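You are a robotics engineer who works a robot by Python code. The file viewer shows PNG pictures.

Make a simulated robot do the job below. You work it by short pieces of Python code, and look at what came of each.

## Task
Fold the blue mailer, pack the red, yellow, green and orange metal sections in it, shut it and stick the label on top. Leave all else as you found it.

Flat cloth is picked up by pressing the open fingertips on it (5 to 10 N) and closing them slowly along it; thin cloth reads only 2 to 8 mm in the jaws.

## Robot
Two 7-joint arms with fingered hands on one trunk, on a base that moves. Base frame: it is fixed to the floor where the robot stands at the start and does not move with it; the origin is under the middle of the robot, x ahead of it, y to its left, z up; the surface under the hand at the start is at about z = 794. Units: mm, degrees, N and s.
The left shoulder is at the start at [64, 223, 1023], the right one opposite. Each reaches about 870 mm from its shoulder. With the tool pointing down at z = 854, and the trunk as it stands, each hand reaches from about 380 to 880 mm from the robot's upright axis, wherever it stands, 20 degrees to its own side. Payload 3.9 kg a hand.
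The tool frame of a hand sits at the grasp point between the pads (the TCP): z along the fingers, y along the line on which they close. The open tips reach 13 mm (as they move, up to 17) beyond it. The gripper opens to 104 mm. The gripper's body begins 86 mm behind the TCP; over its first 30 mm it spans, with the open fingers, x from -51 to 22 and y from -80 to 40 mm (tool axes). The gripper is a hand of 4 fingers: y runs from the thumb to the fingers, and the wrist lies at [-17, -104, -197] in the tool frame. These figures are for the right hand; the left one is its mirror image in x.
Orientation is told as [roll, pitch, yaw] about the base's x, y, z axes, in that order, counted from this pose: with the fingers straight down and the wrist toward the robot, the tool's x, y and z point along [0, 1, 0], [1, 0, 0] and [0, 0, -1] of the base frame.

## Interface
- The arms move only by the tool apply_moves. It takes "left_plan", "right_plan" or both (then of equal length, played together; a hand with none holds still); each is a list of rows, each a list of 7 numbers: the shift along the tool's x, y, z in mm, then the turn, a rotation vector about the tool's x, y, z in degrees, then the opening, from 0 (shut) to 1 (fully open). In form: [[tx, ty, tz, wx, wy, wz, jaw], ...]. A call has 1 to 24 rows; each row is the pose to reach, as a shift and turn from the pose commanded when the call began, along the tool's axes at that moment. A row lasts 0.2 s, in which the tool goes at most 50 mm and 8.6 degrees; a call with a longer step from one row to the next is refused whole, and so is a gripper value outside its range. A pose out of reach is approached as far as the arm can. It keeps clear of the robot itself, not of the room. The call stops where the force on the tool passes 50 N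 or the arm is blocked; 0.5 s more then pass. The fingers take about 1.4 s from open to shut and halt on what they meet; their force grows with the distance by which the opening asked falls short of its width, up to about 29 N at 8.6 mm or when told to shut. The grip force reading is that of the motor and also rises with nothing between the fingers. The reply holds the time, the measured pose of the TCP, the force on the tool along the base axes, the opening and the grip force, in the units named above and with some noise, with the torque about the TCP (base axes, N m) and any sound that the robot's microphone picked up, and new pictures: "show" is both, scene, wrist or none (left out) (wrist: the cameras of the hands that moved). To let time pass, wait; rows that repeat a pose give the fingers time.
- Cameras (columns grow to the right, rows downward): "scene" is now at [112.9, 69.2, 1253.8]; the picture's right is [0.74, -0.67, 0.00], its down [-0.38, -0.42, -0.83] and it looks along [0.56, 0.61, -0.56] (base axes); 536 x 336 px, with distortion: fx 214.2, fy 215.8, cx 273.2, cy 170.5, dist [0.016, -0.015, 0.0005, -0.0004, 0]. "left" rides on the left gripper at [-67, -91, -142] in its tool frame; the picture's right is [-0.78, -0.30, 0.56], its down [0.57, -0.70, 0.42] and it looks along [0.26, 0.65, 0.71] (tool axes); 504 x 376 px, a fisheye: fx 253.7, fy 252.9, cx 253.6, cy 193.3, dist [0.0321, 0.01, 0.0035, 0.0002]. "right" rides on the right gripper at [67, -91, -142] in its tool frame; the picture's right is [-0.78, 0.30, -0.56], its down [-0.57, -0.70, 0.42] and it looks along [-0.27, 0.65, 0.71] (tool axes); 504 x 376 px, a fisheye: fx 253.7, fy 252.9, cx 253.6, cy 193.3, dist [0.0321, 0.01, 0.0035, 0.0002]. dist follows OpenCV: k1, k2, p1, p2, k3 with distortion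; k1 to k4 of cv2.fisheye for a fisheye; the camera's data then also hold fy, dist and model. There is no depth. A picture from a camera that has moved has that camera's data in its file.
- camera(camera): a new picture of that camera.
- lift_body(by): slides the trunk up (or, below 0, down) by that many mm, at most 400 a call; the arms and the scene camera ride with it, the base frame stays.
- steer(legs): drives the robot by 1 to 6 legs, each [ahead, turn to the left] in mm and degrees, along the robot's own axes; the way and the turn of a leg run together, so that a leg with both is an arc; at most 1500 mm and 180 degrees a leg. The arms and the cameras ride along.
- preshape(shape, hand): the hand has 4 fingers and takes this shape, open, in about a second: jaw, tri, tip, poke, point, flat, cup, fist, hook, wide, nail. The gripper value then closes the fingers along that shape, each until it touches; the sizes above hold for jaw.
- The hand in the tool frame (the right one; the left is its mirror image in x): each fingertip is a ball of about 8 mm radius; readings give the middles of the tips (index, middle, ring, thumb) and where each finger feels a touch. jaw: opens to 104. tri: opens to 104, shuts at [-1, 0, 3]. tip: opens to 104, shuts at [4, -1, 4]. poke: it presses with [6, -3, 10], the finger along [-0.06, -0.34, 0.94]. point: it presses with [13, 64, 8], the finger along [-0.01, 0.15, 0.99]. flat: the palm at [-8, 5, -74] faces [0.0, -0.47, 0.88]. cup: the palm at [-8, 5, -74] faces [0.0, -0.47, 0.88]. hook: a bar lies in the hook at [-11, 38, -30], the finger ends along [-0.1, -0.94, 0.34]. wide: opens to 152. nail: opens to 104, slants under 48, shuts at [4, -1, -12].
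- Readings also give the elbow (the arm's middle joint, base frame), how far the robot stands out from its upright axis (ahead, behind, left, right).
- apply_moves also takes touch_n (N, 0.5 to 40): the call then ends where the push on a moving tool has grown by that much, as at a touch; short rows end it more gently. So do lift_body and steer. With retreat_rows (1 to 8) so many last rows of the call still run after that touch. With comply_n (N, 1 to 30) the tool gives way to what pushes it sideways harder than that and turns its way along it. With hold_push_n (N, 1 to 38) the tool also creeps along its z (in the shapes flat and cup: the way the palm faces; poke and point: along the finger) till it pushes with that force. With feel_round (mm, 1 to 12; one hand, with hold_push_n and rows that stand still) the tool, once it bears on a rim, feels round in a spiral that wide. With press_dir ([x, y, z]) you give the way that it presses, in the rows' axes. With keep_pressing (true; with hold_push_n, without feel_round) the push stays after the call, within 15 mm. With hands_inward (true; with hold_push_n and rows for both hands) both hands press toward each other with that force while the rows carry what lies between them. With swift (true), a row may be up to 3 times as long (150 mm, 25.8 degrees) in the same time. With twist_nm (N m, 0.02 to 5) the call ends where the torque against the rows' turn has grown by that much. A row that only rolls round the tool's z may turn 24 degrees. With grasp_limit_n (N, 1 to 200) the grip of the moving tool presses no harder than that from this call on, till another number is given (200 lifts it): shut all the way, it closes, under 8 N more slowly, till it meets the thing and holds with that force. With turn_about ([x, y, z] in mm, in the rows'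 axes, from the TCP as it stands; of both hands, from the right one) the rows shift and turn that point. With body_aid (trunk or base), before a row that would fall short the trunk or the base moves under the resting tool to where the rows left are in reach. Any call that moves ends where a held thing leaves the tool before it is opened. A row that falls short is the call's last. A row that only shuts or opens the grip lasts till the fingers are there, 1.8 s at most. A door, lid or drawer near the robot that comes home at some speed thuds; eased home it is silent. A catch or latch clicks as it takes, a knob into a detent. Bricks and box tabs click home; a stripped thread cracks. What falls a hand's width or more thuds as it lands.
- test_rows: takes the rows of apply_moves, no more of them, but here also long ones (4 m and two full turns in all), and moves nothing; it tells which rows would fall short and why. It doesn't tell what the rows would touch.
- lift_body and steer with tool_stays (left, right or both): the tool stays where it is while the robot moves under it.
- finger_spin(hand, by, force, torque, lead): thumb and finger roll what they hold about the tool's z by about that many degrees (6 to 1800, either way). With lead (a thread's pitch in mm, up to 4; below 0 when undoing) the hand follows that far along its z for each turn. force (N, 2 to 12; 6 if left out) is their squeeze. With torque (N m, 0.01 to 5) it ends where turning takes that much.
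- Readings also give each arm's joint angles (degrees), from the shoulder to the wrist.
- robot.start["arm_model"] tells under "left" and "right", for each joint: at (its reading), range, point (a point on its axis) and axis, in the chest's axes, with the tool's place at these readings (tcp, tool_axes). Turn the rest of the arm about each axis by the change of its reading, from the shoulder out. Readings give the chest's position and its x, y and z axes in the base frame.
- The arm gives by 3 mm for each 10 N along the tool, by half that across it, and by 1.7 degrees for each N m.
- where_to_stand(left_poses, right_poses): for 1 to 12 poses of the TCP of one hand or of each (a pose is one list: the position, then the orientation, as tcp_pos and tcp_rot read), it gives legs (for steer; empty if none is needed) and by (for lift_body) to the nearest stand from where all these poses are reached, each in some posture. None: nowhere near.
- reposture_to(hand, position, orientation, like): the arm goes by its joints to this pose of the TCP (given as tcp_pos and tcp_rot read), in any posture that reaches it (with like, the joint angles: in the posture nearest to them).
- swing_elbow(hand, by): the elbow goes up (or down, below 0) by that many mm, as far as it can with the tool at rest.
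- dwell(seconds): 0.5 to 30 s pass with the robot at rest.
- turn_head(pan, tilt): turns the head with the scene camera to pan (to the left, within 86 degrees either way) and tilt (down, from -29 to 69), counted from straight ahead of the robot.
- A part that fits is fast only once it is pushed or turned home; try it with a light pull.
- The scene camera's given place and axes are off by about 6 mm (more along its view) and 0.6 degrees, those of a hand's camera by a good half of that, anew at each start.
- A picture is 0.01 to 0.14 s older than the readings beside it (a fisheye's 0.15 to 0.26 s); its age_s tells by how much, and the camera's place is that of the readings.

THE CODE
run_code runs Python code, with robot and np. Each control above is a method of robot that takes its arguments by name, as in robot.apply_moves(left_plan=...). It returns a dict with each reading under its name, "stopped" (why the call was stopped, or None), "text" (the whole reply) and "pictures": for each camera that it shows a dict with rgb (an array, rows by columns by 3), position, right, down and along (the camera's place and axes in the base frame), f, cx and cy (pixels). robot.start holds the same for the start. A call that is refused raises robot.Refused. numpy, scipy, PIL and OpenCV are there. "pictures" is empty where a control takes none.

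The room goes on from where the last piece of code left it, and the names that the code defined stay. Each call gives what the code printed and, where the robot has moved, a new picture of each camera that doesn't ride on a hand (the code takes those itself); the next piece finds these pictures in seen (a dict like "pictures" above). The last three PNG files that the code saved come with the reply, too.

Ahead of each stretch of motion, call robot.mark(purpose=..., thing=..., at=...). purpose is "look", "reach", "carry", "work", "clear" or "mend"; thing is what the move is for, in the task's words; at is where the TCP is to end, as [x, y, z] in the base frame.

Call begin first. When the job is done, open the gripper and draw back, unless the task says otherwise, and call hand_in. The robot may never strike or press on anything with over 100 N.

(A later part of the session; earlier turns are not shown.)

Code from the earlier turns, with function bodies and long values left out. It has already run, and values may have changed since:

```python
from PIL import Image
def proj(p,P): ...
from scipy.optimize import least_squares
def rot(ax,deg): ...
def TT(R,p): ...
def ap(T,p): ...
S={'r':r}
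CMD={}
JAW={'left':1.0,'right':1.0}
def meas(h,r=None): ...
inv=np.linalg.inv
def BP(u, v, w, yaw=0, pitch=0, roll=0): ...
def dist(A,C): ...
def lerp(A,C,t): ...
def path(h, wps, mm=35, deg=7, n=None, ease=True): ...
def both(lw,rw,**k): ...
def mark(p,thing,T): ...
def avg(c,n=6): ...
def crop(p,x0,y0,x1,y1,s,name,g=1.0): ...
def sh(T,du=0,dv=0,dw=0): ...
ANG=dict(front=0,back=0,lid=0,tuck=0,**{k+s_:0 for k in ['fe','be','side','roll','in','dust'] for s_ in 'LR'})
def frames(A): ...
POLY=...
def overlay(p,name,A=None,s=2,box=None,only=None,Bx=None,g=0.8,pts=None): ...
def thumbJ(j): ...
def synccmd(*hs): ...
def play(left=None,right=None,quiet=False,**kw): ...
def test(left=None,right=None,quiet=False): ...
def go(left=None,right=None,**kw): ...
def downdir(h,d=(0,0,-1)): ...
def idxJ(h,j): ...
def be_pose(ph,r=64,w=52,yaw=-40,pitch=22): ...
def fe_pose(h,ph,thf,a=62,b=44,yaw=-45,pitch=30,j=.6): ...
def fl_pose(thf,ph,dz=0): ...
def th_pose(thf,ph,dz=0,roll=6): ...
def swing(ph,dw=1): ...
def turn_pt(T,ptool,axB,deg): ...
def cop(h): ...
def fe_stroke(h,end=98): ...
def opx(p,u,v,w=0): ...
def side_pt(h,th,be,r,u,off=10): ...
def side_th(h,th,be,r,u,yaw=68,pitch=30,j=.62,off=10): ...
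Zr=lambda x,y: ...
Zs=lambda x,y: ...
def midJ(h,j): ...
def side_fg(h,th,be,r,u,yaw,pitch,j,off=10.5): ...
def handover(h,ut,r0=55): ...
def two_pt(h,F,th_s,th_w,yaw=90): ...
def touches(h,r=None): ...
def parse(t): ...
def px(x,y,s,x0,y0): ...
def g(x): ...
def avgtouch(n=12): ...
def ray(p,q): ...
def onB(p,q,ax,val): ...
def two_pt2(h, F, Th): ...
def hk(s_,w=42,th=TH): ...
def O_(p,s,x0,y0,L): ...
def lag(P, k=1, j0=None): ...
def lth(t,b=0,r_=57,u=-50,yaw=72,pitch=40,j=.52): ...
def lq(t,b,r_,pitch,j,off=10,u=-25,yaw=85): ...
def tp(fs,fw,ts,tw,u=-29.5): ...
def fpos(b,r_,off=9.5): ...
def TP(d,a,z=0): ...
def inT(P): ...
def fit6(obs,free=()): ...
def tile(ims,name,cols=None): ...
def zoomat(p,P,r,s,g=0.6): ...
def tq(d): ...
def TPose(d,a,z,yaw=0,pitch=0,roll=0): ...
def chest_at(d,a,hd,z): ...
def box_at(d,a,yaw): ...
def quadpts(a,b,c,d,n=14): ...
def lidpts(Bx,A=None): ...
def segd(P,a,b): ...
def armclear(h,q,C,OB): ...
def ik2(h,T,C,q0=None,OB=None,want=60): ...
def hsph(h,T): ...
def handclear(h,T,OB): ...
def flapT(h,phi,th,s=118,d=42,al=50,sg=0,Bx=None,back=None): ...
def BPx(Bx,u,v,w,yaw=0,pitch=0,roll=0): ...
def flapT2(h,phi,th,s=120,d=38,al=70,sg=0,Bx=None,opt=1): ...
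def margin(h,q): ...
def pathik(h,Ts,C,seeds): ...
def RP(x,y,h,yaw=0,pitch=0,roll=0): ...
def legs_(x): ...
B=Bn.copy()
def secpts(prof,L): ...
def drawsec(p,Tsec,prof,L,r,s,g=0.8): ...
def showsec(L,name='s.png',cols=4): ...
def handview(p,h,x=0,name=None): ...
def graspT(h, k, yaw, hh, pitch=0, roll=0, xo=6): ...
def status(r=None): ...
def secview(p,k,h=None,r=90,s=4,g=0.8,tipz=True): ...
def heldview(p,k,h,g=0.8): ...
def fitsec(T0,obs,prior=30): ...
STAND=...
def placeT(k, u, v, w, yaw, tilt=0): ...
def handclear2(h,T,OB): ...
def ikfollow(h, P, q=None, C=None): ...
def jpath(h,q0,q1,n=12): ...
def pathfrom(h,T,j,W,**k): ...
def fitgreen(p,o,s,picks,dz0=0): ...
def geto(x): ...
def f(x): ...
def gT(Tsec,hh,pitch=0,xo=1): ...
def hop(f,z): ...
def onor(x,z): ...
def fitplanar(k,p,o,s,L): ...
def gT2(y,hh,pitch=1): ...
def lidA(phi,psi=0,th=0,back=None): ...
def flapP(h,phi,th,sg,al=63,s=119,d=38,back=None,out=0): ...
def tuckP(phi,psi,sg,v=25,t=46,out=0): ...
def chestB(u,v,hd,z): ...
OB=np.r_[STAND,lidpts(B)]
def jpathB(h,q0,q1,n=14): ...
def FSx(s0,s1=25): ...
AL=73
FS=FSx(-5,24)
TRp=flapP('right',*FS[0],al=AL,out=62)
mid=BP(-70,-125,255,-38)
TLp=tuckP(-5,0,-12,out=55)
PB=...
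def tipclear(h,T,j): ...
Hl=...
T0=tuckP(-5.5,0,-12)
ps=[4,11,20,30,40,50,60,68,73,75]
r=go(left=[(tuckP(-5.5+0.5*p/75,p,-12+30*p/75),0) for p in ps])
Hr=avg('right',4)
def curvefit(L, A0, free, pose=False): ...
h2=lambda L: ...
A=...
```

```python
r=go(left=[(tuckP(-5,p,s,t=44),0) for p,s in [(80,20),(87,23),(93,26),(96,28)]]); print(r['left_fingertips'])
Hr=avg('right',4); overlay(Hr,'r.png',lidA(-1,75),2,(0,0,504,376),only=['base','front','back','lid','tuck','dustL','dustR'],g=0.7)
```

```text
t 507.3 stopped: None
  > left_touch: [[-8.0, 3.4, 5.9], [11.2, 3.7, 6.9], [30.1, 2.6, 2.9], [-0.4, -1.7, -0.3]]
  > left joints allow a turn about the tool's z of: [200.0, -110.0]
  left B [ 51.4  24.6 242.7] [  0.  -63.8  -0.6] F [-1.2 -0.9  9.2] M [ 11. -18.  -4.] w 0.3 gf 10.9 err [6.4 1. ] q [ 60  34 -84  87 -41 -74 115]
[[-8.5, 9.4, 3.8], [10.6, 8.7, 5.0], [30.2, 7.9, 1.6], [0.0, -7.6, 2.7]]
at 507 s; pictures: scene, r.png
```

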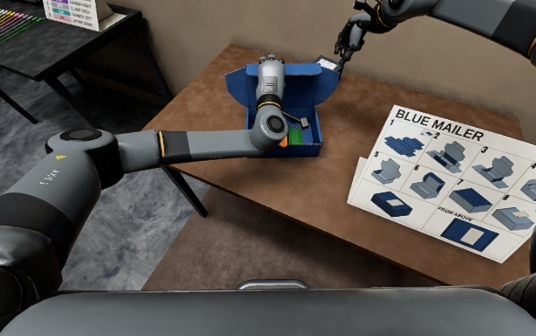

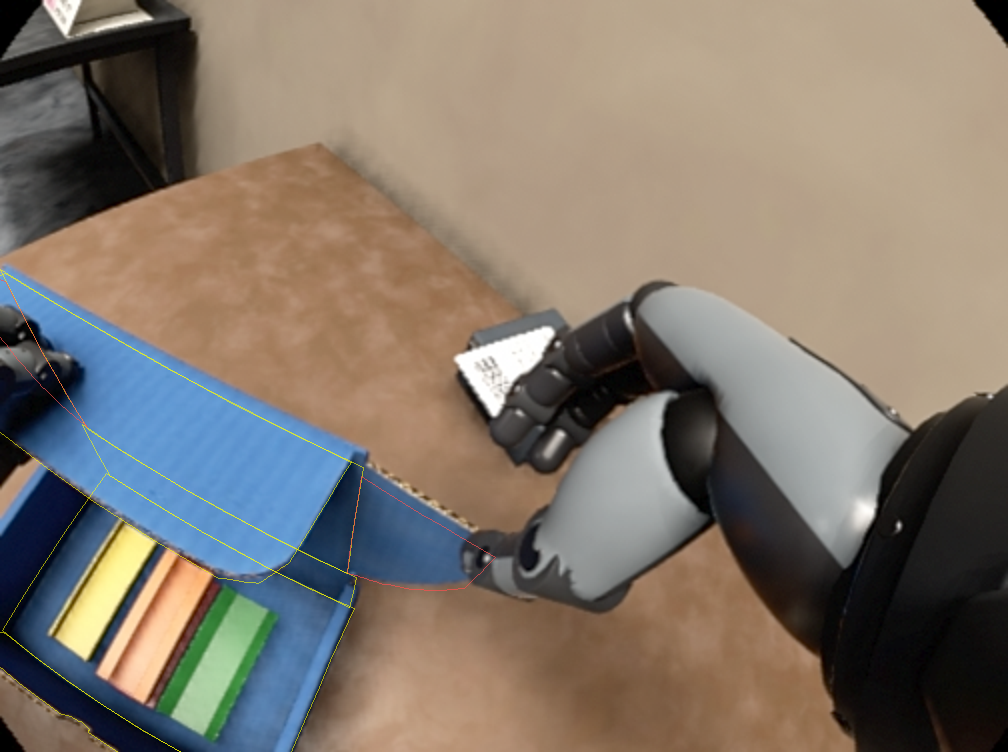

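```python
TLp=flapP('left',*FS[0],al=AL,out=62)
P=[(tuckP(-5,p,s,t=43),0) for p,s in [(88,25),(74,18),(60,11),(48,6)]]
Tr=P[-1][0]; P+=[(Tr,0.25)]
mark('clear','blue mailer',TLp)
P+=pathfrom('left',Tr,0.25,[(Tr@TT(np.eye(3),[0,0,-30]),0.3),(sh(Tr@TT(np.eye(3),[0,0,-58]),0,30,5),0.33),(lerp(sh(Tr,-30,0,50),TLp,0.8)@TT(np.eye(3),[0,0,-25]),0.33),(TLp,0.33)],mm=40,deg=8.3)
ANG.update(lidA(-4,36)); OB=np.r_[STAND,lidpts(B)]
print([min(handclear2('left',T,OB)[0],tipclear('left',T,j)) for T,j in P])
r=go(left=P); status()
Hl=avg('left',4); Hr=avg('right',4)
overlay(Hl,'l.png',ANG,2,(0,0,504,376),only=['base','front','back','lid','tuck','dustL','dustR'],g=0.7)
overlay(Hr,'r.png',ANG,2,(0,0,504,376),only=['base','front','back','lid','tuck','dustL','dustR'],g=0.7)
```

```text
[-2, -1, 4, 13, 13, 8, 20, 22, 19, 14, 25, 41, 40]
t 511.6 stopped: None
  > left joints allow a turn about the tool's z of: [70.0, -90.0]
  left B [ 97.2 170.6 258.4] [-17.3   0.1   1.3] F [1.  0.  0.4] M [1. 6. 2.] w 33.4 gf 0.2 err [1.  0.4] q [ 67  52 -56  86  63 -59  56]
left tcp [267.9 309.4 258.4] elbow [-206.1  252.2  389.5] arm clear 122 hand clear 64 chest 1214.0
right tcp [408.2 618.3 258.6] elbow [105.1 967.9 477.2] arm clear 120 hand clear 62 chest 1214.0
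at 512 s; pictures: scene, l.png, r.png
```

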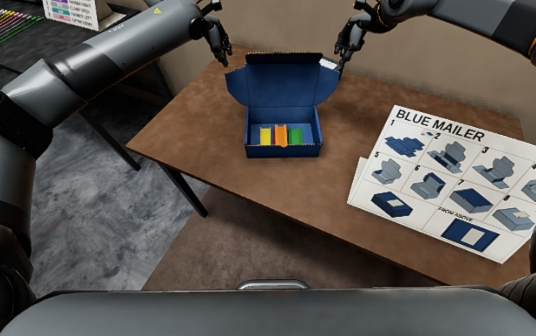

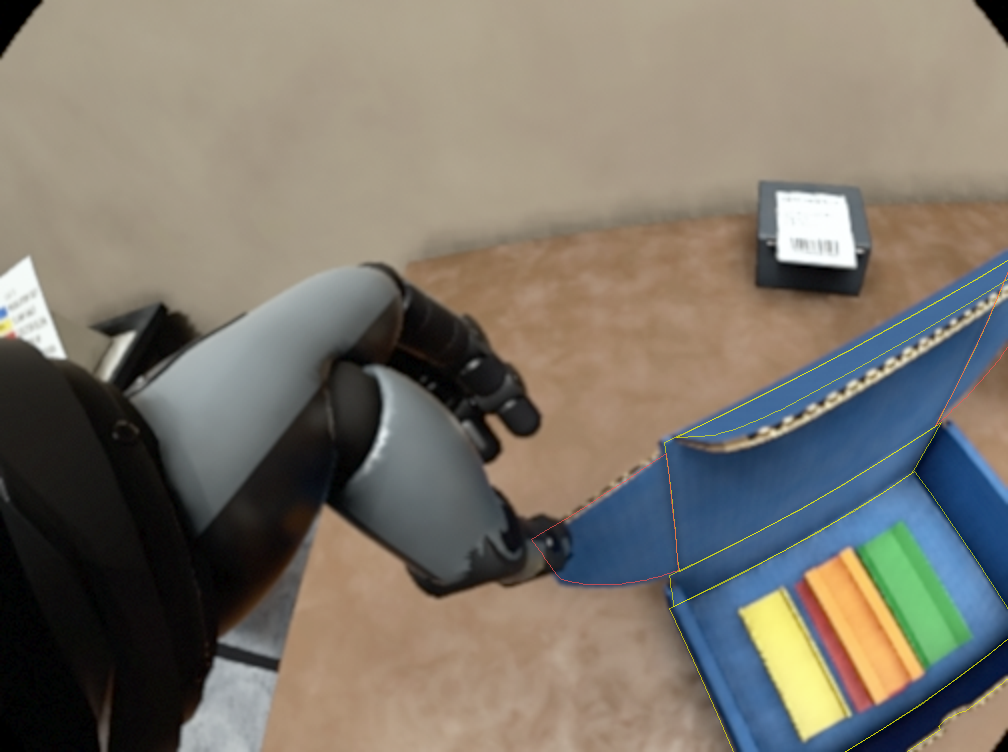

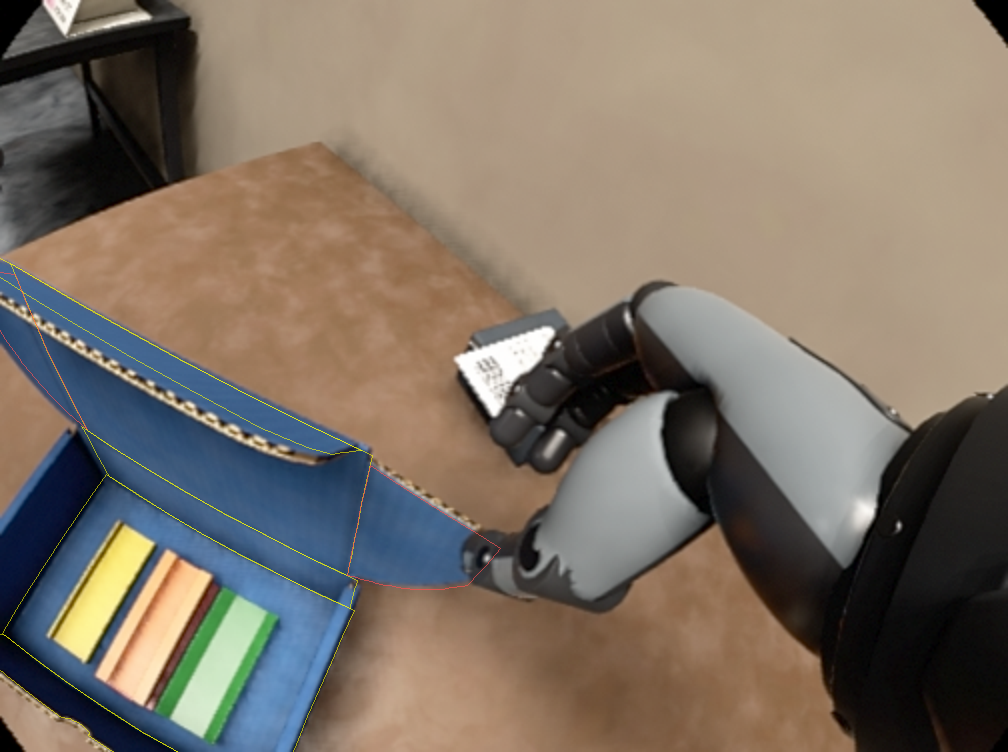

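```python
Hlab4=Hl
ANG.update(lidA(-4.3,43)); AL=72; DD=42
def FP(h,phi,th,sg,out=0): return flapP(h,phi,th,sg,al=AL,s=118,d=DD,out=out)
F1=[(-4.3,0,-4),(-4,25,3),(-2,50,10),(3,75,17),(12,100,24)]; F2=[(12,100,24),(25,101,24),(38,100,24),(49,97,24)]
def densify(F,deg=7.3):
    F=np.array(F,float); s=np.r_[0,np.cumsum([dist(FP('right',*a),FP('right',*b))[1] for a,b in zip(F[:-1],F[1:])])]; n=int(np.ceil(s[-1]/deg))+1
    v=np.ones(n); v[0]=v[-1]=0.55; t=np.cumsum(v)/v.sum()*s[-1]
    return [tuple(np.interp(x,s,F[:,i]) for i in range(3)) for x in t]
D1=densify(F1); D2=densify(F2); print(len(D1),len(D2))
print(test(**{h:[(FP(h,*F1[0]),0.2)]+[(FP(h,*f),0) for f in D1+D2]+[(FP(h,*F2[-1],out=55),0.3)] for h in ('left','right')}))
for h in ('left','right'): print(np.round(ap(inv(B)@FP(h,*F2[-1]),[[0,0,3],[-17*(1 if h=='right' else -1),-104,-197]])))
```

```text
15 7
test 24 ['every row is in reach']
True
[[ -30.  108.  124.]
 [-242.   84.  198.]]
[[ -30. -108.  124.]
 [-242.  -84.  198.]]
at 512 s; pictures: scene
```

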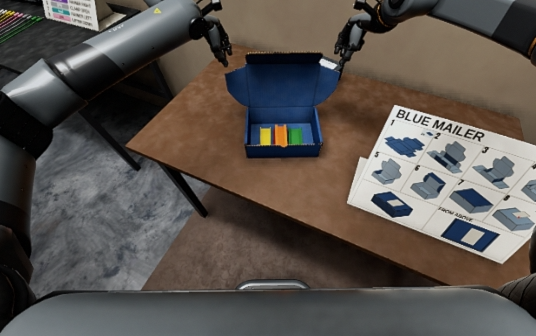

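```python
F1=[(-4.3,0,-4),(-4,25,4),(-2,50,12),(3,75,20),(12,100,27)]; F2=[(12,100,27),(25,101,27),(38,100,27),(49,97,26)]
D1=densify(F1); D2=densify(F2)
mark('reach','blue mailer',FP('left',*F1[0]))
r=robot.preshape(shape='tri',hand='left'); S['r']=r; JAW['left']=1.0; synccmd('left')
JAW['left']=0.6
PB={h:path(h,[(FP(h,*F1[0],out=35),0.33),(FP(h,*F1[0]),0.2)],n=5) for h in ('left','right')}
for h in PB: PB[h]+=[(PB[h][-1][0],0.0)]*2
r=go(**PB,grasp_limit_n=15)
if 'left_touch' in r and 'right_touch' in r:
    mark('work','blue mailer',FP('left',*F1[-1]))
    r=go(**{h:[(FP(h,*f),0) for f in D1] for h in ('left','right')})
    Hl=avg('left',4); Hr=avg('right',4); Qs=avg('scene',4); A=lidA(12,43,100)
    overlay(Hl,'l.png',A,2,(0,0,504,376),only=['base','front','back','lid','tuck','dustL','dustR'],g=0.6)
    overlay(Hr,'r.png',A,2,(0,0,504,376),only=['base','front','back','lid','tuck','dustL','dustR'],g=0.6)
    overlay(Qs,'s.png',A,7,(215,20,355,170),only=['base','front','back','lid','tuck','dustL','dustR'],g=0.6)
```

```text
t 518.9 stopped: None
  > left_mean force: [0.52, -0.49, 0.11]
  > left_touch: [[-6.5, 0.0, 4.0], [10.7, 0.3, 3.0], -, [-1.2, -3.1, 2.2]]
  > right_mean force: [-0.34, 0.35, -0.09]
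  > right_touch: [[6.9, 1.3, 3.8], [-11.3, 0.6, 4.3], -, [0.5, -1.9, 3.3]]
  > left joints allow a turn about the tool's z of: [70.0, -80.0]
  > right joints allow a turn about the tool's z of: [90.0, 0.0]
  left B [ 95.8 155.6 200. ] [-17.9   0.7   1.3] F [ 0.4 -0.1 -0.3] M [-4. -7. -1.] w 0.7 gf 15.7 err [1.3 0.2] q [ 62  48 -58  84  58 -55  59]
  right B [  95.8 -155.   198.5] [17.6  0.3 -1.4] F [-0.1  0.2  0.2] M [-4.  3.  1.] w 0.1 gf 15.2 err [1.  0.4] q [  81   60  -90   64  -73   36 -158]
t 522.4 stopped: None
  > left_touch: [[-6.8, -1.5, 5.5], [15.1, 3.7, 10.8], -, [-1.2, -9.4, -8.8]]
  > right_touch: [[7.0, 1.5, 6.0], [-10.8, 3.8, 11.4], -, [1.2, -9.0, -12.2]]
  > left joints allow a turn about the tool's z of: [130.0, -30.0]
  > right joints allow a turn about the tool's z of: [360.0, -60.0]
  left B [ 17.6 109.  190.9] [-33.5  24.3  85.6] F [-2.   3.1  4.4] M [48.  9. 10.] w 0.0 gf 14.6 err [4.8 1. ] q [ 55  35 -56 100  34 -99 166]
  right B [  18.2 -110.9  189.4] [ 33.2  23.8 -85.9] F [-0.7 -3.9  3. ] M [-57.   9. -22.] w 0.1 gf 15.6 err [4.9 1.5] q [ 104   55 -112   88 -100   60  -17]
at 522 s; pictures: scene, l.png, r.png, s.png
```

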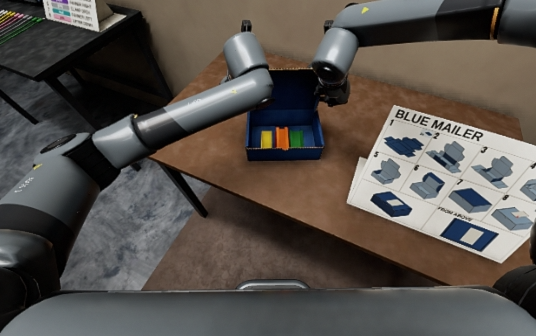

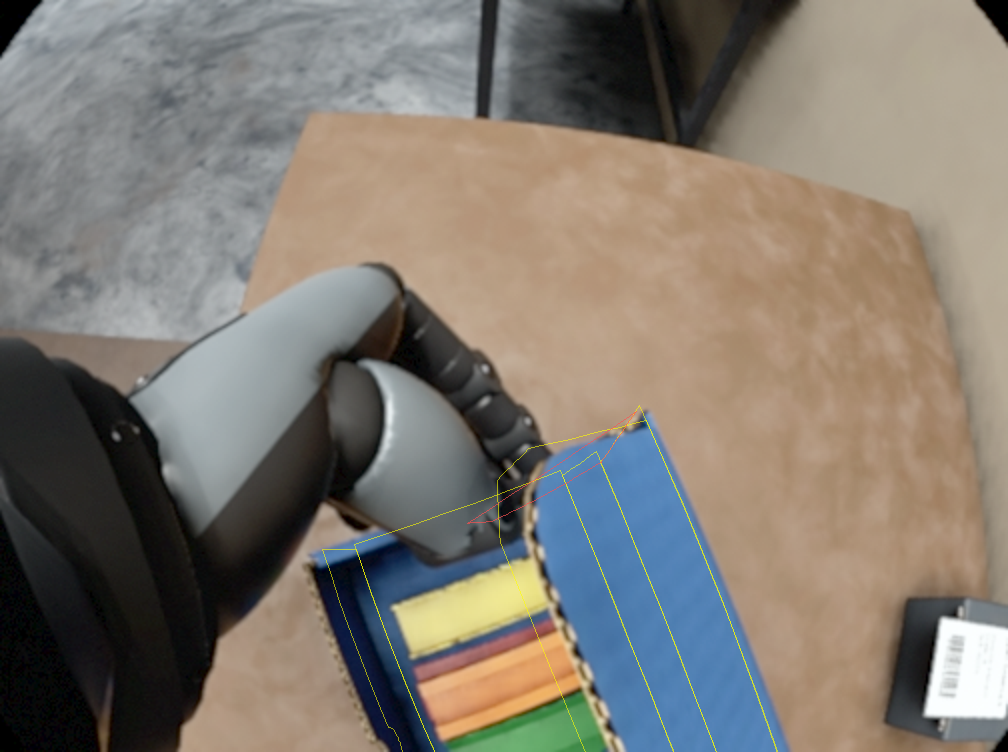

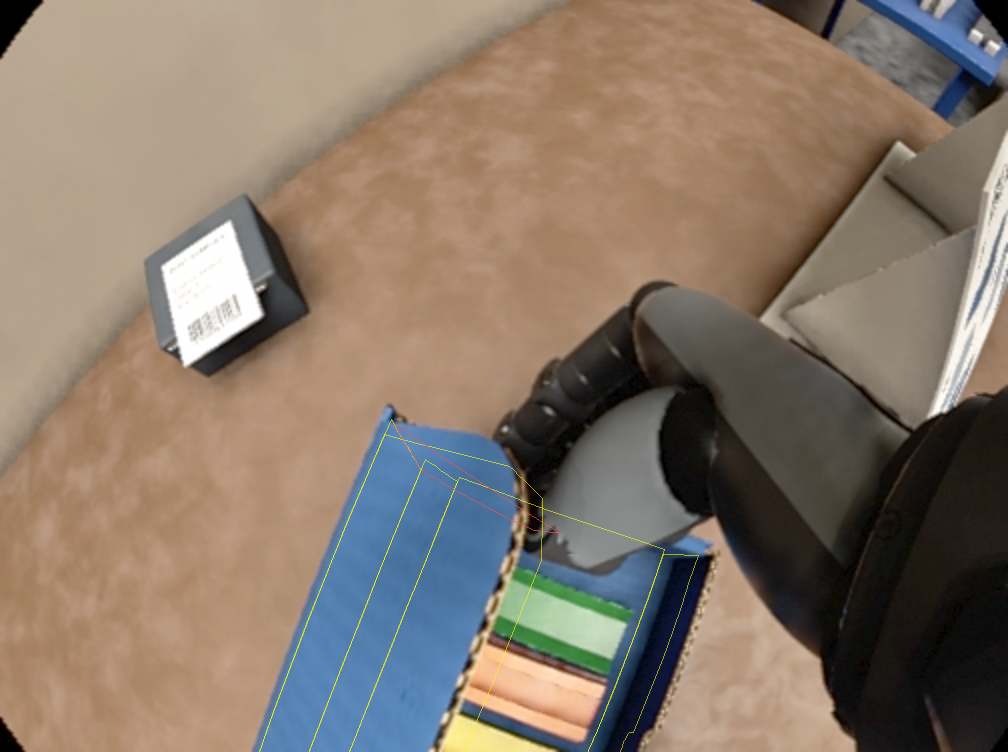

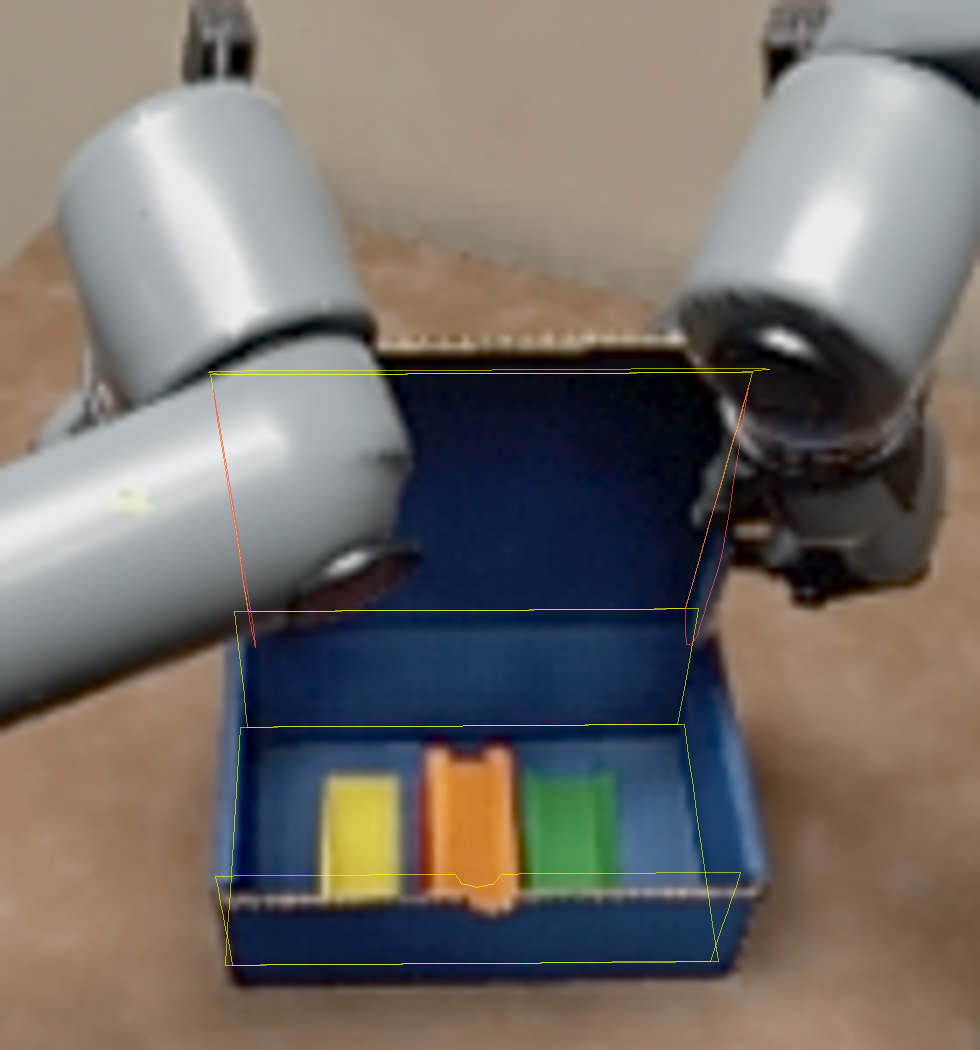

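```python
Hlab5,Hlab6=Hl,Hr
s7=lambda L:[(215+x/7,20+y/7) for x,y in L]
L=[(Qs,s7([(222,903)]),'front',[(-157,120)]),(Qs,s7([(757,892)]),'front',[(-157,-120)]),(Qs,s7([(232,985)]),'base',[(-80.5,123.75)]),(Qs,s7([(735,975)]),'base',[(-80.5,-123.75)]),
(Hl,h2([(646,414)]),'lid',[(316,113)]),(Hl,h2([(308,565)]),'front',[(-157,120)]),(Hr,h2([(390,409)]),'lid',[(316,-113)]),(Hr,h2([(716,553)]),'front',[(-157,-120)]),
(Hl,h2([(532,520),(560,610),(600,710)]),'tuck',POLY['tuck']),(Hr,h2([(522,520),(490,620),(450,720)]),'tuck',POLY['tuck'])]
A,Bx=curvefit(L,lidA(12,43,95),('lid','tuck'),pose=True)
B=Bx; ANG.update(A); print('phi',A['back']+A['lid']-90)
Lid=B@frames(A)['lid']
for h,g in (('left',1),('right',-1)):
    P=ap(inv(Lid)@meas(h),np.array(S['r'][h+'_fingertips'])[[0,1,3]]); print(h,'tips in lid (s,v,n)',np.round(P-[157.5,0,1.5],1).tolist())
    tc=np.array([t for t in S['r'][h+'_touch'] if t is not None and not isinstance(t,str)],float); P=ap(inv(Lid)@meas(h),tc)-[157.5,0,1.5]; print('   touches',np.round(P,1).tolist())
    print('   cmd',np.round(ap(inv(Lid)@CMD[h],[0,0,3])-[157.5,0,1.5],1))
crop(Qs,295,65,335,125,18,'s.png',0.5)
```

```text
{'lid': np.float64(12.4), 'tuck': np.float64(41.2)} [-11.   -3.6   0.1] [ 0.1 -1.  -0.7 -0.2 -0.  -0.2 -0.9  0.6  0.5  0.  -0.5 -1.9  1.1 -1.2  0.2  0.7  0.5  0.8  0.4  0.2  0.9  1.1]
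phi 7.834118028509849
left tips in lid (s,v,n) [[116.5, 115.3, 33.9], [109.3, 115.2, 50.7], [121.9, 100.7, 41.5]]
   touches [[118.1, 110.1, 33.5], [103.2, 109.3, 51.1], [131.1, 107.6, 44.6]]
   cmd [113.1 109.2  38.7]
right tips in lid (s,v,n) [[114.8, -111.8, 34.5], [107.5, -111.3, 50.8], [120.3, -97.9, 40.2]]
   touches [[115.0, -107.7, 33.2], [102.8, -104.8, 47.1], [132.2, -104.0, 46.1]]
   cmd [ 113.2 -102.2   39.2]
at 522 s; pictures: s.png
```

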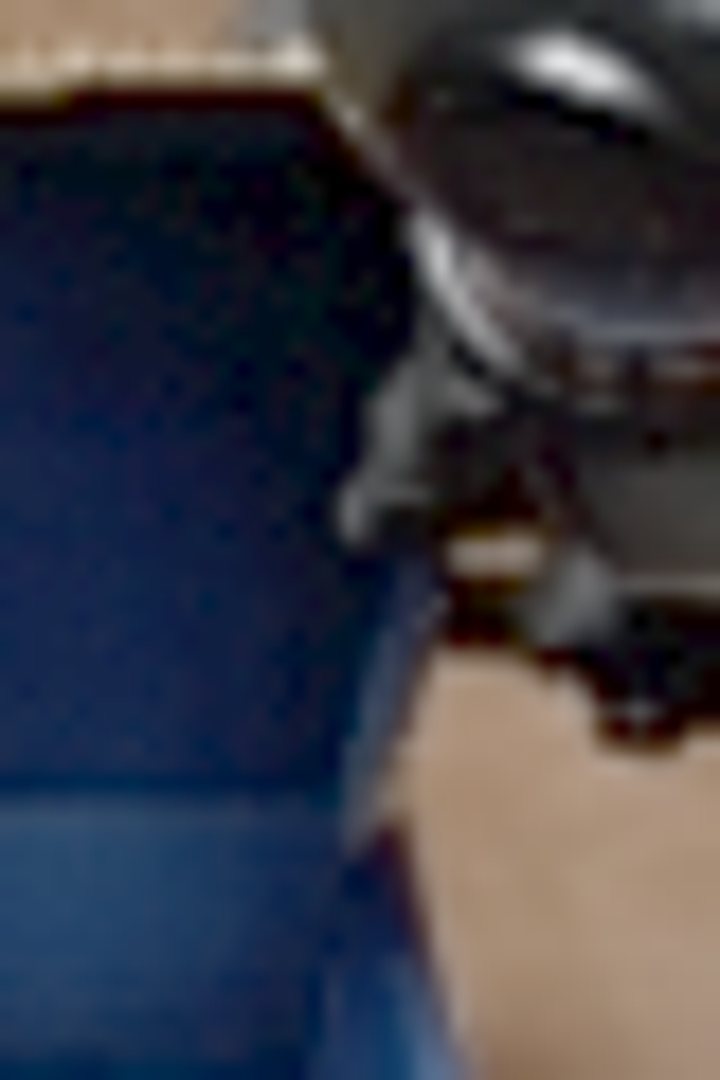

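```python
def FP2(h,phi,th,sg,out=0,s=113.5,d=39.7): return flapP(h,phi,th,sg,al=AL+(4.2 if True else 0)*(1-min(1,(phi-8)/42))*-1,s=s,d=d,out=out)
for h in ('left','right'): print(h,np.round(dist(CMD[h],FP2(h,8,100.5,27)),1))
F2=[(11,100,26),(16,100,25),(22,100,24),(28,100,23),(34,100,22),(40,99,22),(45,98,22),(49,97,22),(51,96,22)]
mark('work','blue mailer',FP2('left',*F2[-1]))
PB={h:[(FP2(h,*f),0) for f in F2] for h in ('left','right')}
print(test(**{h:PB[h]+[(FP2(h,*F2[-1],out=50),0.3)] for h in PB}))
```

```text
left [3.6 1. ]
right [3.5 0.8]
test 10 ['every row is in reach']
True
at 522 s; pictures: scene
```

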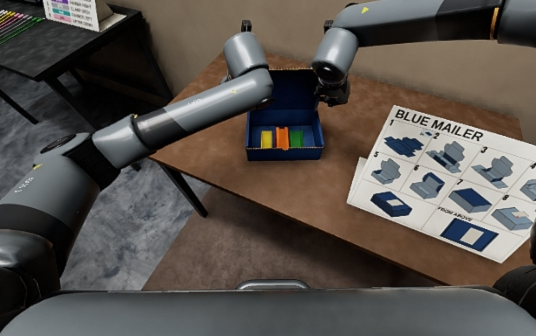

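```python
r=play(**PB); status()
Hl=avg('left',4); Hr=avg('right',4); Qs=avg('scene',4); A=lidA(50,41,95)
ONLY=['base','front','back','lid','tuck','dustL','dustR','rollL','rollR']
overlay(Hl,'l.png',A,2,(0,0,504,376),only=ONLY,g=0.6)
overlay(Hr,'r.png',A,2,(0,0,504,376),only=ONLY,g=0.6)
overlay(Qs,'s.png',A,7,(215,40,355,180),only=ONLY,g=0.6)
```

```text
t 524.7 stopped: None
  > left_touch: [[-6.5, -0.2, 5.9], [12.7, 2.5, 8.6], -, [-1.1, -7.1, -4.5]]
  > right_touch: [[6.8, 1.9, 5.0], [-11.3, 2.7, 8.8], -, [-0.7, -4.9, -3.3]]
  > left joints allow a turn about the tool's z of: [310.0, -50.0]
  > right joints allow a turn about the tool's z of: [290.0, -40.0]
  left B [-30.6 111.9 124. ] [-72.4  12.1  73.3] F [-1.3  3.4  5.4] M [  7. -11.  16.] w 0.0 gf 15.0 err [4.8 0.7] q [ 14  20 -52  98 -45 -75 173]
  right B [ -28.7 -113.4  122.1] [ 72.2  12.1 -73.2] F [ 0.4 -2.3 -1.4] M [-11.  -0. -22.] w 0.2 gf 14.6 err [4.2 0.5] q [  95   42 -123  110 -161   83   48]
left tcp [167.1 423.7 124. ] elbow [-320.3  398.5  149.4] arm clear 91 hand clear 29 chest 1215.0
right tcp [262.6 627.8 122.1] elbow [113.1 861.8 473.2] arm clear 85 hand clear 29 chest 1215.0
at 525 s; pictures: scene, l.png, r.png, s.png
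```

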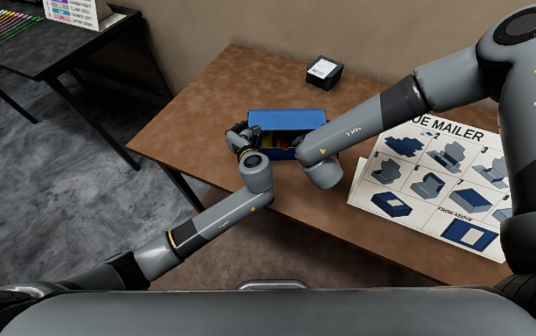

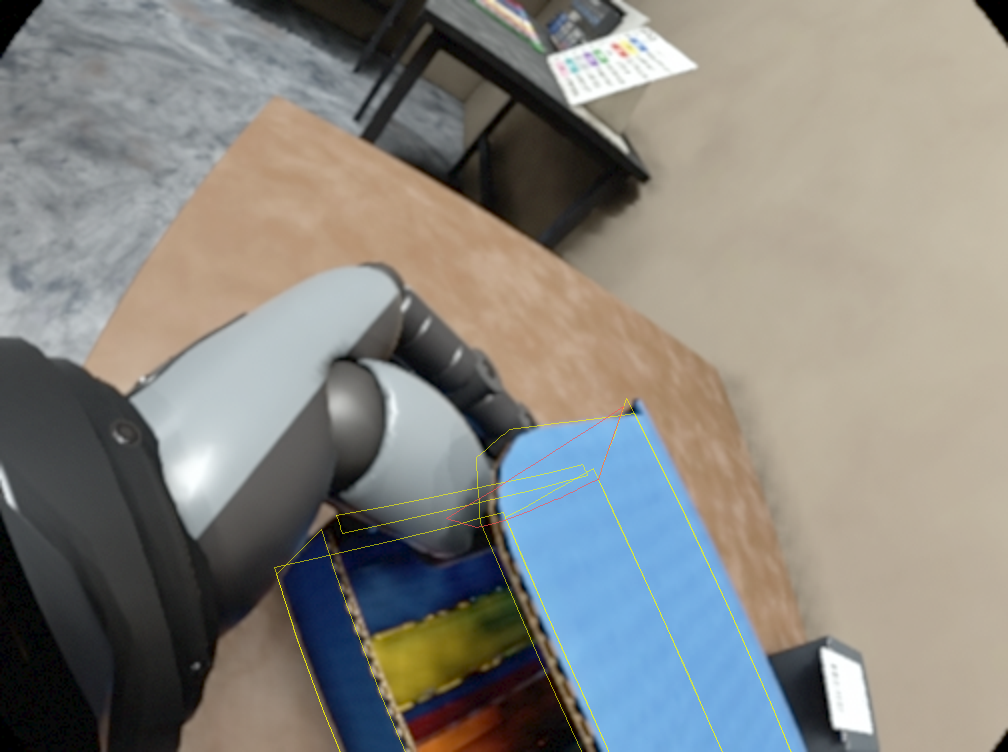

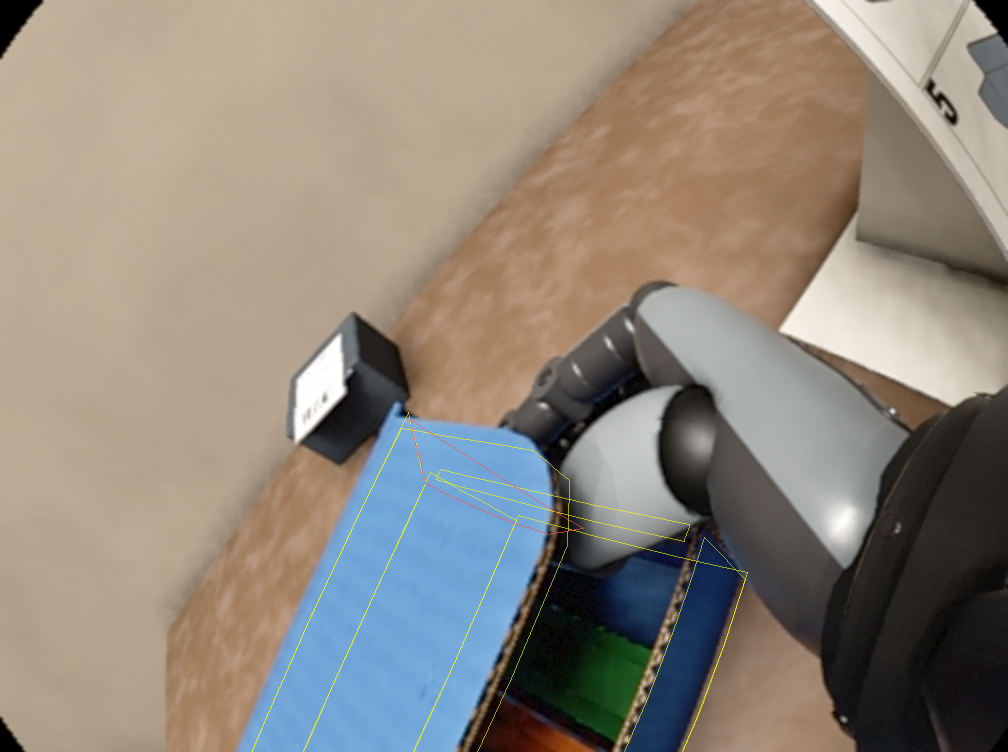

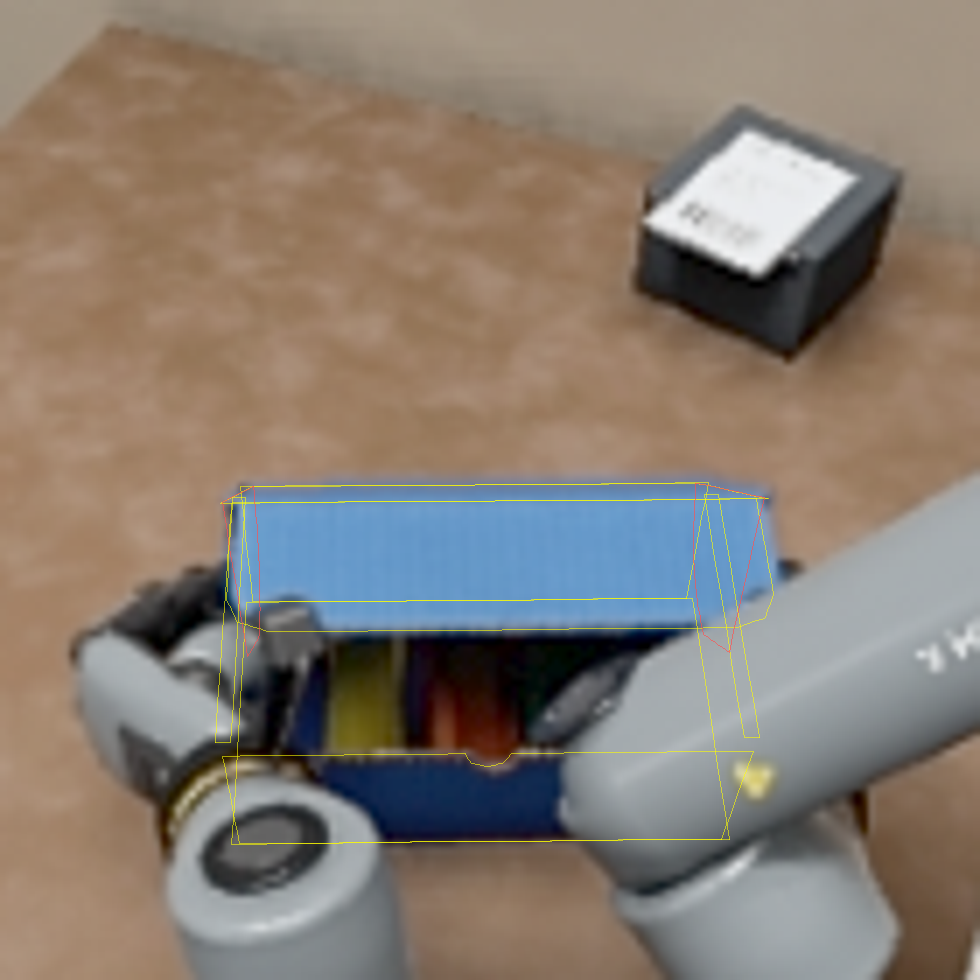

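```python
Hlab7,Hlab8,Qlab=Hl,Hr,Qs
ANG.update(lidA(49,41,90)); OB=np.r_[STAND,lidpts(B)]
PB={}
TLe=BP(-90,250,165,-25,35); TRe=BP(-52,-12,238,0,0)
for h,g in (('left',1),('right',-1)):
    T0=CMD[h]; W=[(sh(T0,-25,2*g,2),0.24),(sh(T0,-52,6*g,5),0.26)]
    if h=='left': W+=[(sh(lerp(sh(T0,-60,0,5),TLe,0.3),0,25,0),0.3),(TLe,0.3)]
    else: W+=[(lerp(sh(T0,-60,0,5),TRe,0.3)@np.eye(4),0.3),(lerp(sh(T0,-60,0,5),TRe,0.62),0.45),(TRe,0.7)]
    if h=='right':
        for i,q in ((2,(-125,-160,165)),(3,(-125,-115,232))): W[i][0][:3,3]=ap(B,q)
    PB[h]=W
PB={h:[(CMD[h],0.24)]+pathfrom(h,CMD[h],0.24,PB[h],n=19) for h in PB}
for h in PB: print(h,[min(handclear2(h,T,OB)[0],tipclear(h,T,j)) for T,j in PB[h]],max(dist(a[0],b[0])[1] for a,b in zip(PB[h][:-1],PB[h][1:])))
print(test(**PB))
```

```text
left [11, 11, 18, 28, 31, 38, 46, 55, 60, 66, 72, 79, 87, 95, 99, 102, 106, 110, 114, 116] 6.645960109081625
right [11, 11, 16, 22, 8, -3, -12, -21, -8, 7, 22, 38, 44, 40, 39, 43, 41, 41, 42, 44] 6.366769331043548
test 20 ['right hand would fall short: row 8 (row 8: joint 3, 5 at its end (1 is at the shoulder); short by 9.0 mm and 3.0 degrees; another posture of the arm reaches the last pose; with body_aid the robot looks for a place from which the rows are in reach)']
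False
at 525 s; pictures: scene
```

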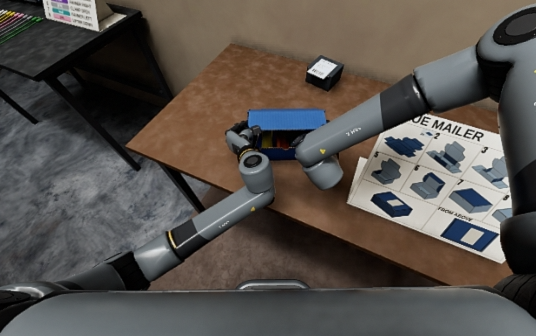

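```python
T0=CMD['right']
def wp(f,q,j):
    T=lerp(T0,TRe,f); T[:3,3]=ap(B,q); return (T,j)
cands={'a':[wp(0.02,(-55,-112,124),.24),wp(0.08,(-85,-112,128),.24),wp(0.25,(-128,-100,145),.2),wp(0.5,(-145,-70,205),.3),wp(0.75,(-110,-35,245),.5),(TRe,0.7)],
'b':[wp(0.03,(-55,-112,124),.24),wp(0.12,(-85,-114,127),.24),wp(0.3,(-125,-112,135),.2),wp(0.55,(-150,-85,200),.3),wp(0.8,(-110,-40,245),.5),(TRe,0.7)]}
for k,W in cands.items():
    P=[(T0,0.24)]+pathfrom('right',T0,0.24,W,n=19)
    print(k,[min(handclear2('right',T,OB)[0],tipclear('right',T,j)) for T,j in P],round(max(dist(a[0],b[0])[1] for a,b in zip(P[:-1],P[1:])),1)); o=ikfollow('right',P); print([round(c) for _,_,c in o],np.round(o[-1][0]))
    ok=test(left=PB['left'],right=P); cands[k]=P
```

```text
a [11, 12, 11, 26, 29, 28, 19, 9, 6, 16, 21, 23, 29, 40, 52, 54, 48, 45, 43, 44] 6.0
[41, 56, 84, 103, 112, 123, 134, 142, 149, 157, 164, 163, 164, 167, 172, 168, 164, 161, 160, 159] [ 126.   50. -124.  100.  -93.   43. -103.]
test 20 ['every row is in reach']
b [11, 12, 8, 20, 27, 23, 21, 26, 15, 11, 16, 22, 21, 29, 41, 54, 52, 46, 44, 44] 5.9
[41, 56, 77, 93, 97, 103, 111, 122, 135, 147, 160, 165, 164, 165, 169, 174, 168, 163, 160, 159] [ 128.   48. -127.  100.  -91.   40. -102.]
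test 20 ['every row is in reach']
at 525 s; pictures: scene
```

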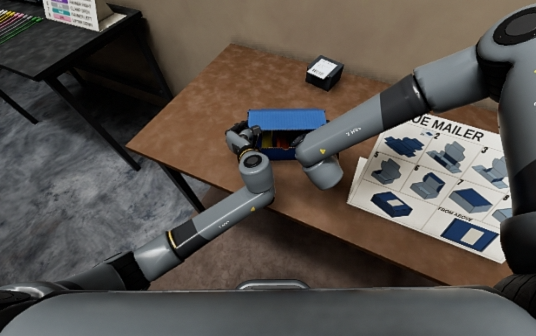

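```python
TRe=BP(-50,-12,256,0,0)
W=[wp(0.03,(-55,-112,124),.24),wp(0.12,(-85,-114,127),.24),wp(0.3,(-128,-112,137),.2),wp(0.55,(-156,-85,205),.3),wp(0.8,(-115,-40,262),.5),(TRe,0.7)]
PB['right']=[(T0,0.24)]+pathfrom('right',T0,0.24,W,n=19)
mark('clear','blue mailer',TRe)
r=go(**PB); status()
Hl=avg('left',4); Hr=avg('right',4); Qs=avg('scene',4); A=lidA(47,41,90)
overlay(Hl,'l.png',A,2,(0,0,504,376),only=ONLY,g=0.6)
overlay(Hr,'r.png',A,2,(0,0,504,376),only=ONLY,g=0.6)
overlay(Qs,'s.png',A,7,(215,40,355,180),only=ONLY,g=0.6)
```

```text
t 531.0 stopped: None
  > left joints allow a turn about the tool's z of: [290.0, -130.0]
  > right joints allow a turn about the tool's z of: [310.0, -40.0]
  left B [-90.7 251.5 165.3] [  0.2 -35.2 -24.8] F [-0.8  0.6  0.3] M [-3.  3. -2.] w 30.6 gf 0.0 err [1.7 0.4] q [  4  84 -37 119 -52 -14 124]
  right B [-51.1 -10.8 256.1] [0.2 0.3 0.1] F [-0.4 -0.1  0.1] M [ 1. -1. -3.] w 71.3 gf 0.1 err [1.6 0.4] q [ 133   47 -132  100  -84   38 -107]
left tcp [ 54.3 321.7 165.3] elbow [-459.1  229.1  370.5] arm clear 213 hand clear 126 chest 1214.8
right tcp [199.5 543.8 256.1] elbow [ 36.  872.4 643. ] arm clear 178 hand clear 96 chest 1214.8
at 531 s; pictures: scene, l.png, r.png, s.png
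```

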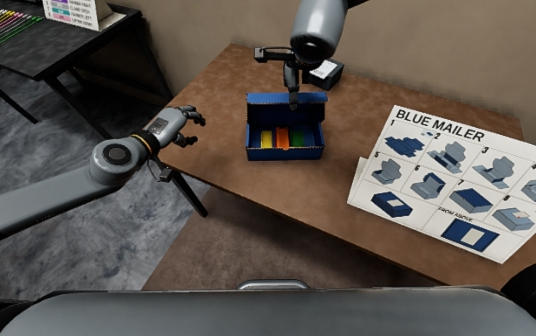

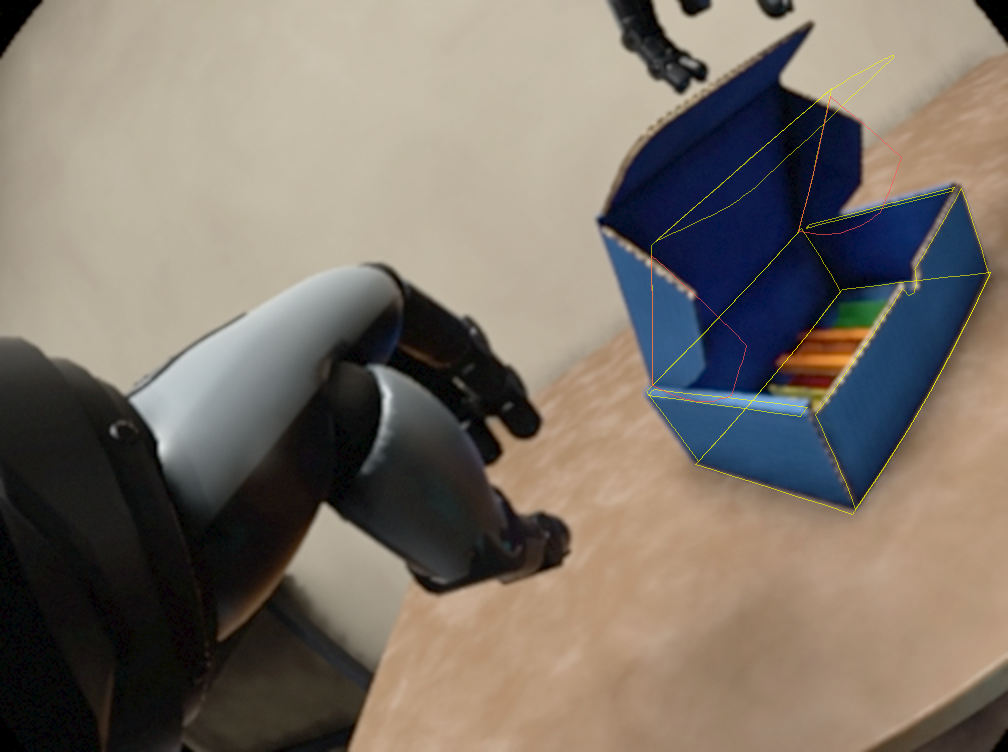

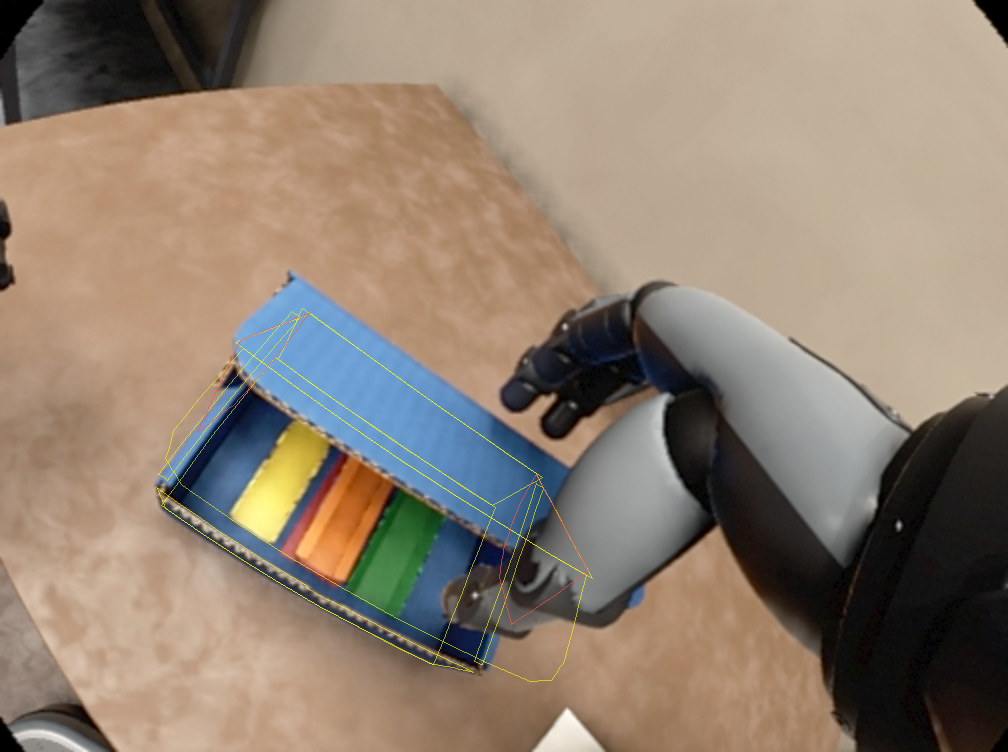

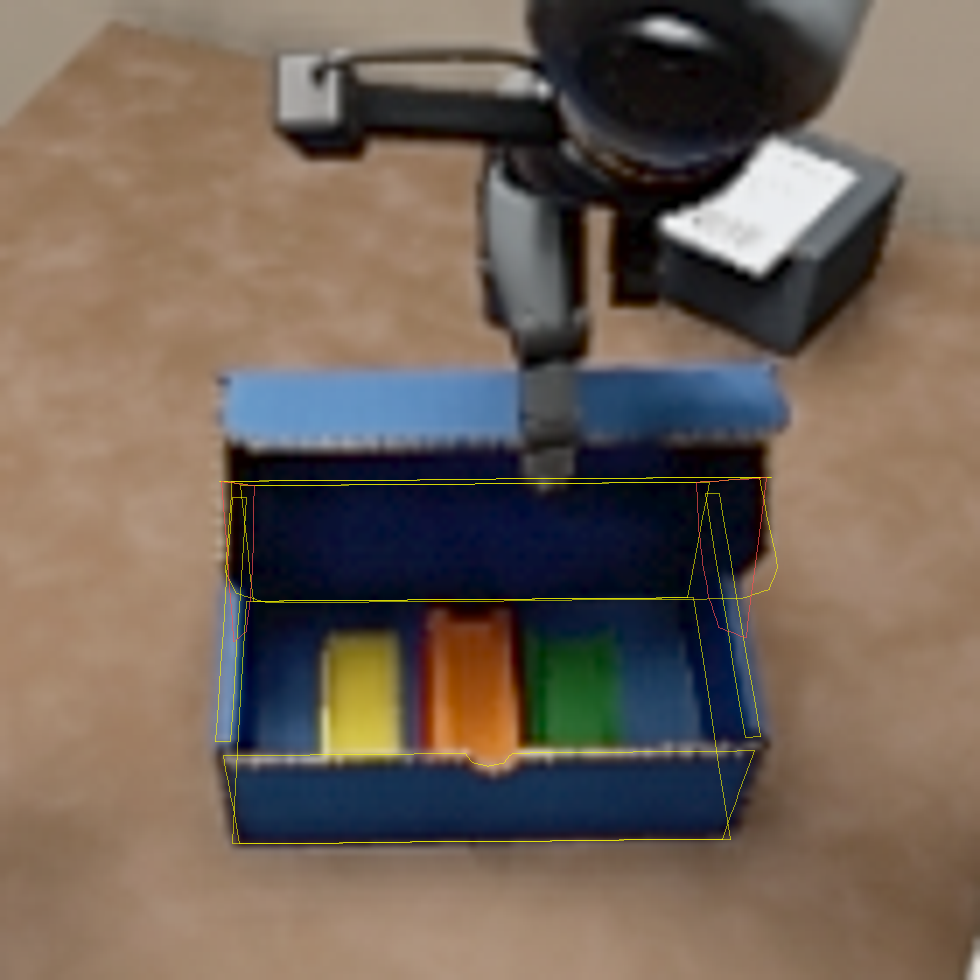

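```python
Hl=avg('left',8); Qs=avg('scene',8)
s7b=lambda L:[(215+x/7,40+y/7) for x,y in L]
L=[(Hl,h2([(601,221)]),'lid',[(316,113)]),(Hl,h2([(694,295)]),'dustL',[(286,180)]),(Hl,h2([(862,123)]),'dustR',[(286,-180)]),(Hr,h2([(291,274)]),'lid',[(316,113)]),(Hl,h2([(640,145),(740,68),(810,24)]),'tuck',POLY['tuck']),(Hr,h2([(240,360),(340,440),(480,530)]),'tuck',POLY['tuck']),(Qs,s7b([(775,368)]),'lid',[(316,-113)]),(Qs,s7b([(220,378)]),'lid',[(316,113)]),
(Hl,h2([(855,511)]),'base',[(-80.5,123.75)]),(Hl,h2([(989,272)]),'base',[(-80.5,-123.75)]),(Hl,h2([(697,463)]),'base',[(80.5,123.75)]),(Hl,h2([(817,414)]),'front',[(-157,120)]),(Hl,h2([(961,187)]),'front',[(-157,-120)]),(Qs,s7b([(766,748)]),'front',[(-157,-120)])]
A,Bx=curvefit(L,lidA(30,43,88),('lid','tuck','dustL','dustR','front'),pose=True); print('phi',A['back']+A['lid']-90)
a=Image.new('RGB',(1,1)); overlay(Hl,'l.png',A,5,(290,0,504,265),only=ONLY,g=0.45,Bx=Bx); crop(Hl,290,0,504,265,5,'r.png',0.45)
crop(Qs,235,80,335,170,11,'s.png',0.5)
```

```text
{'lid': np.float64(36.7), 'tuck': np.float64(39.0), 'dustL': np.float64(87.2), 'dustR': np.float64(92.5), 'front': np.float64(86.3)} [ 1.  -2.4  0.2] [-1.  -1.2  0.5  0.6  0.4  0.5 -0.7 -0.7  0.7  0.7  0.   0.7  0.3  0.3  0.6  0.2  0.4 -0.5 -0.6 -0.3  0.3 -0.4  0.1 -0.4  0.3 -1.8  0.1  0.3 -0.9  0.1]
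phi 32.07627582737091
at 531 s; pictures: l.png, r.png, s.png
```

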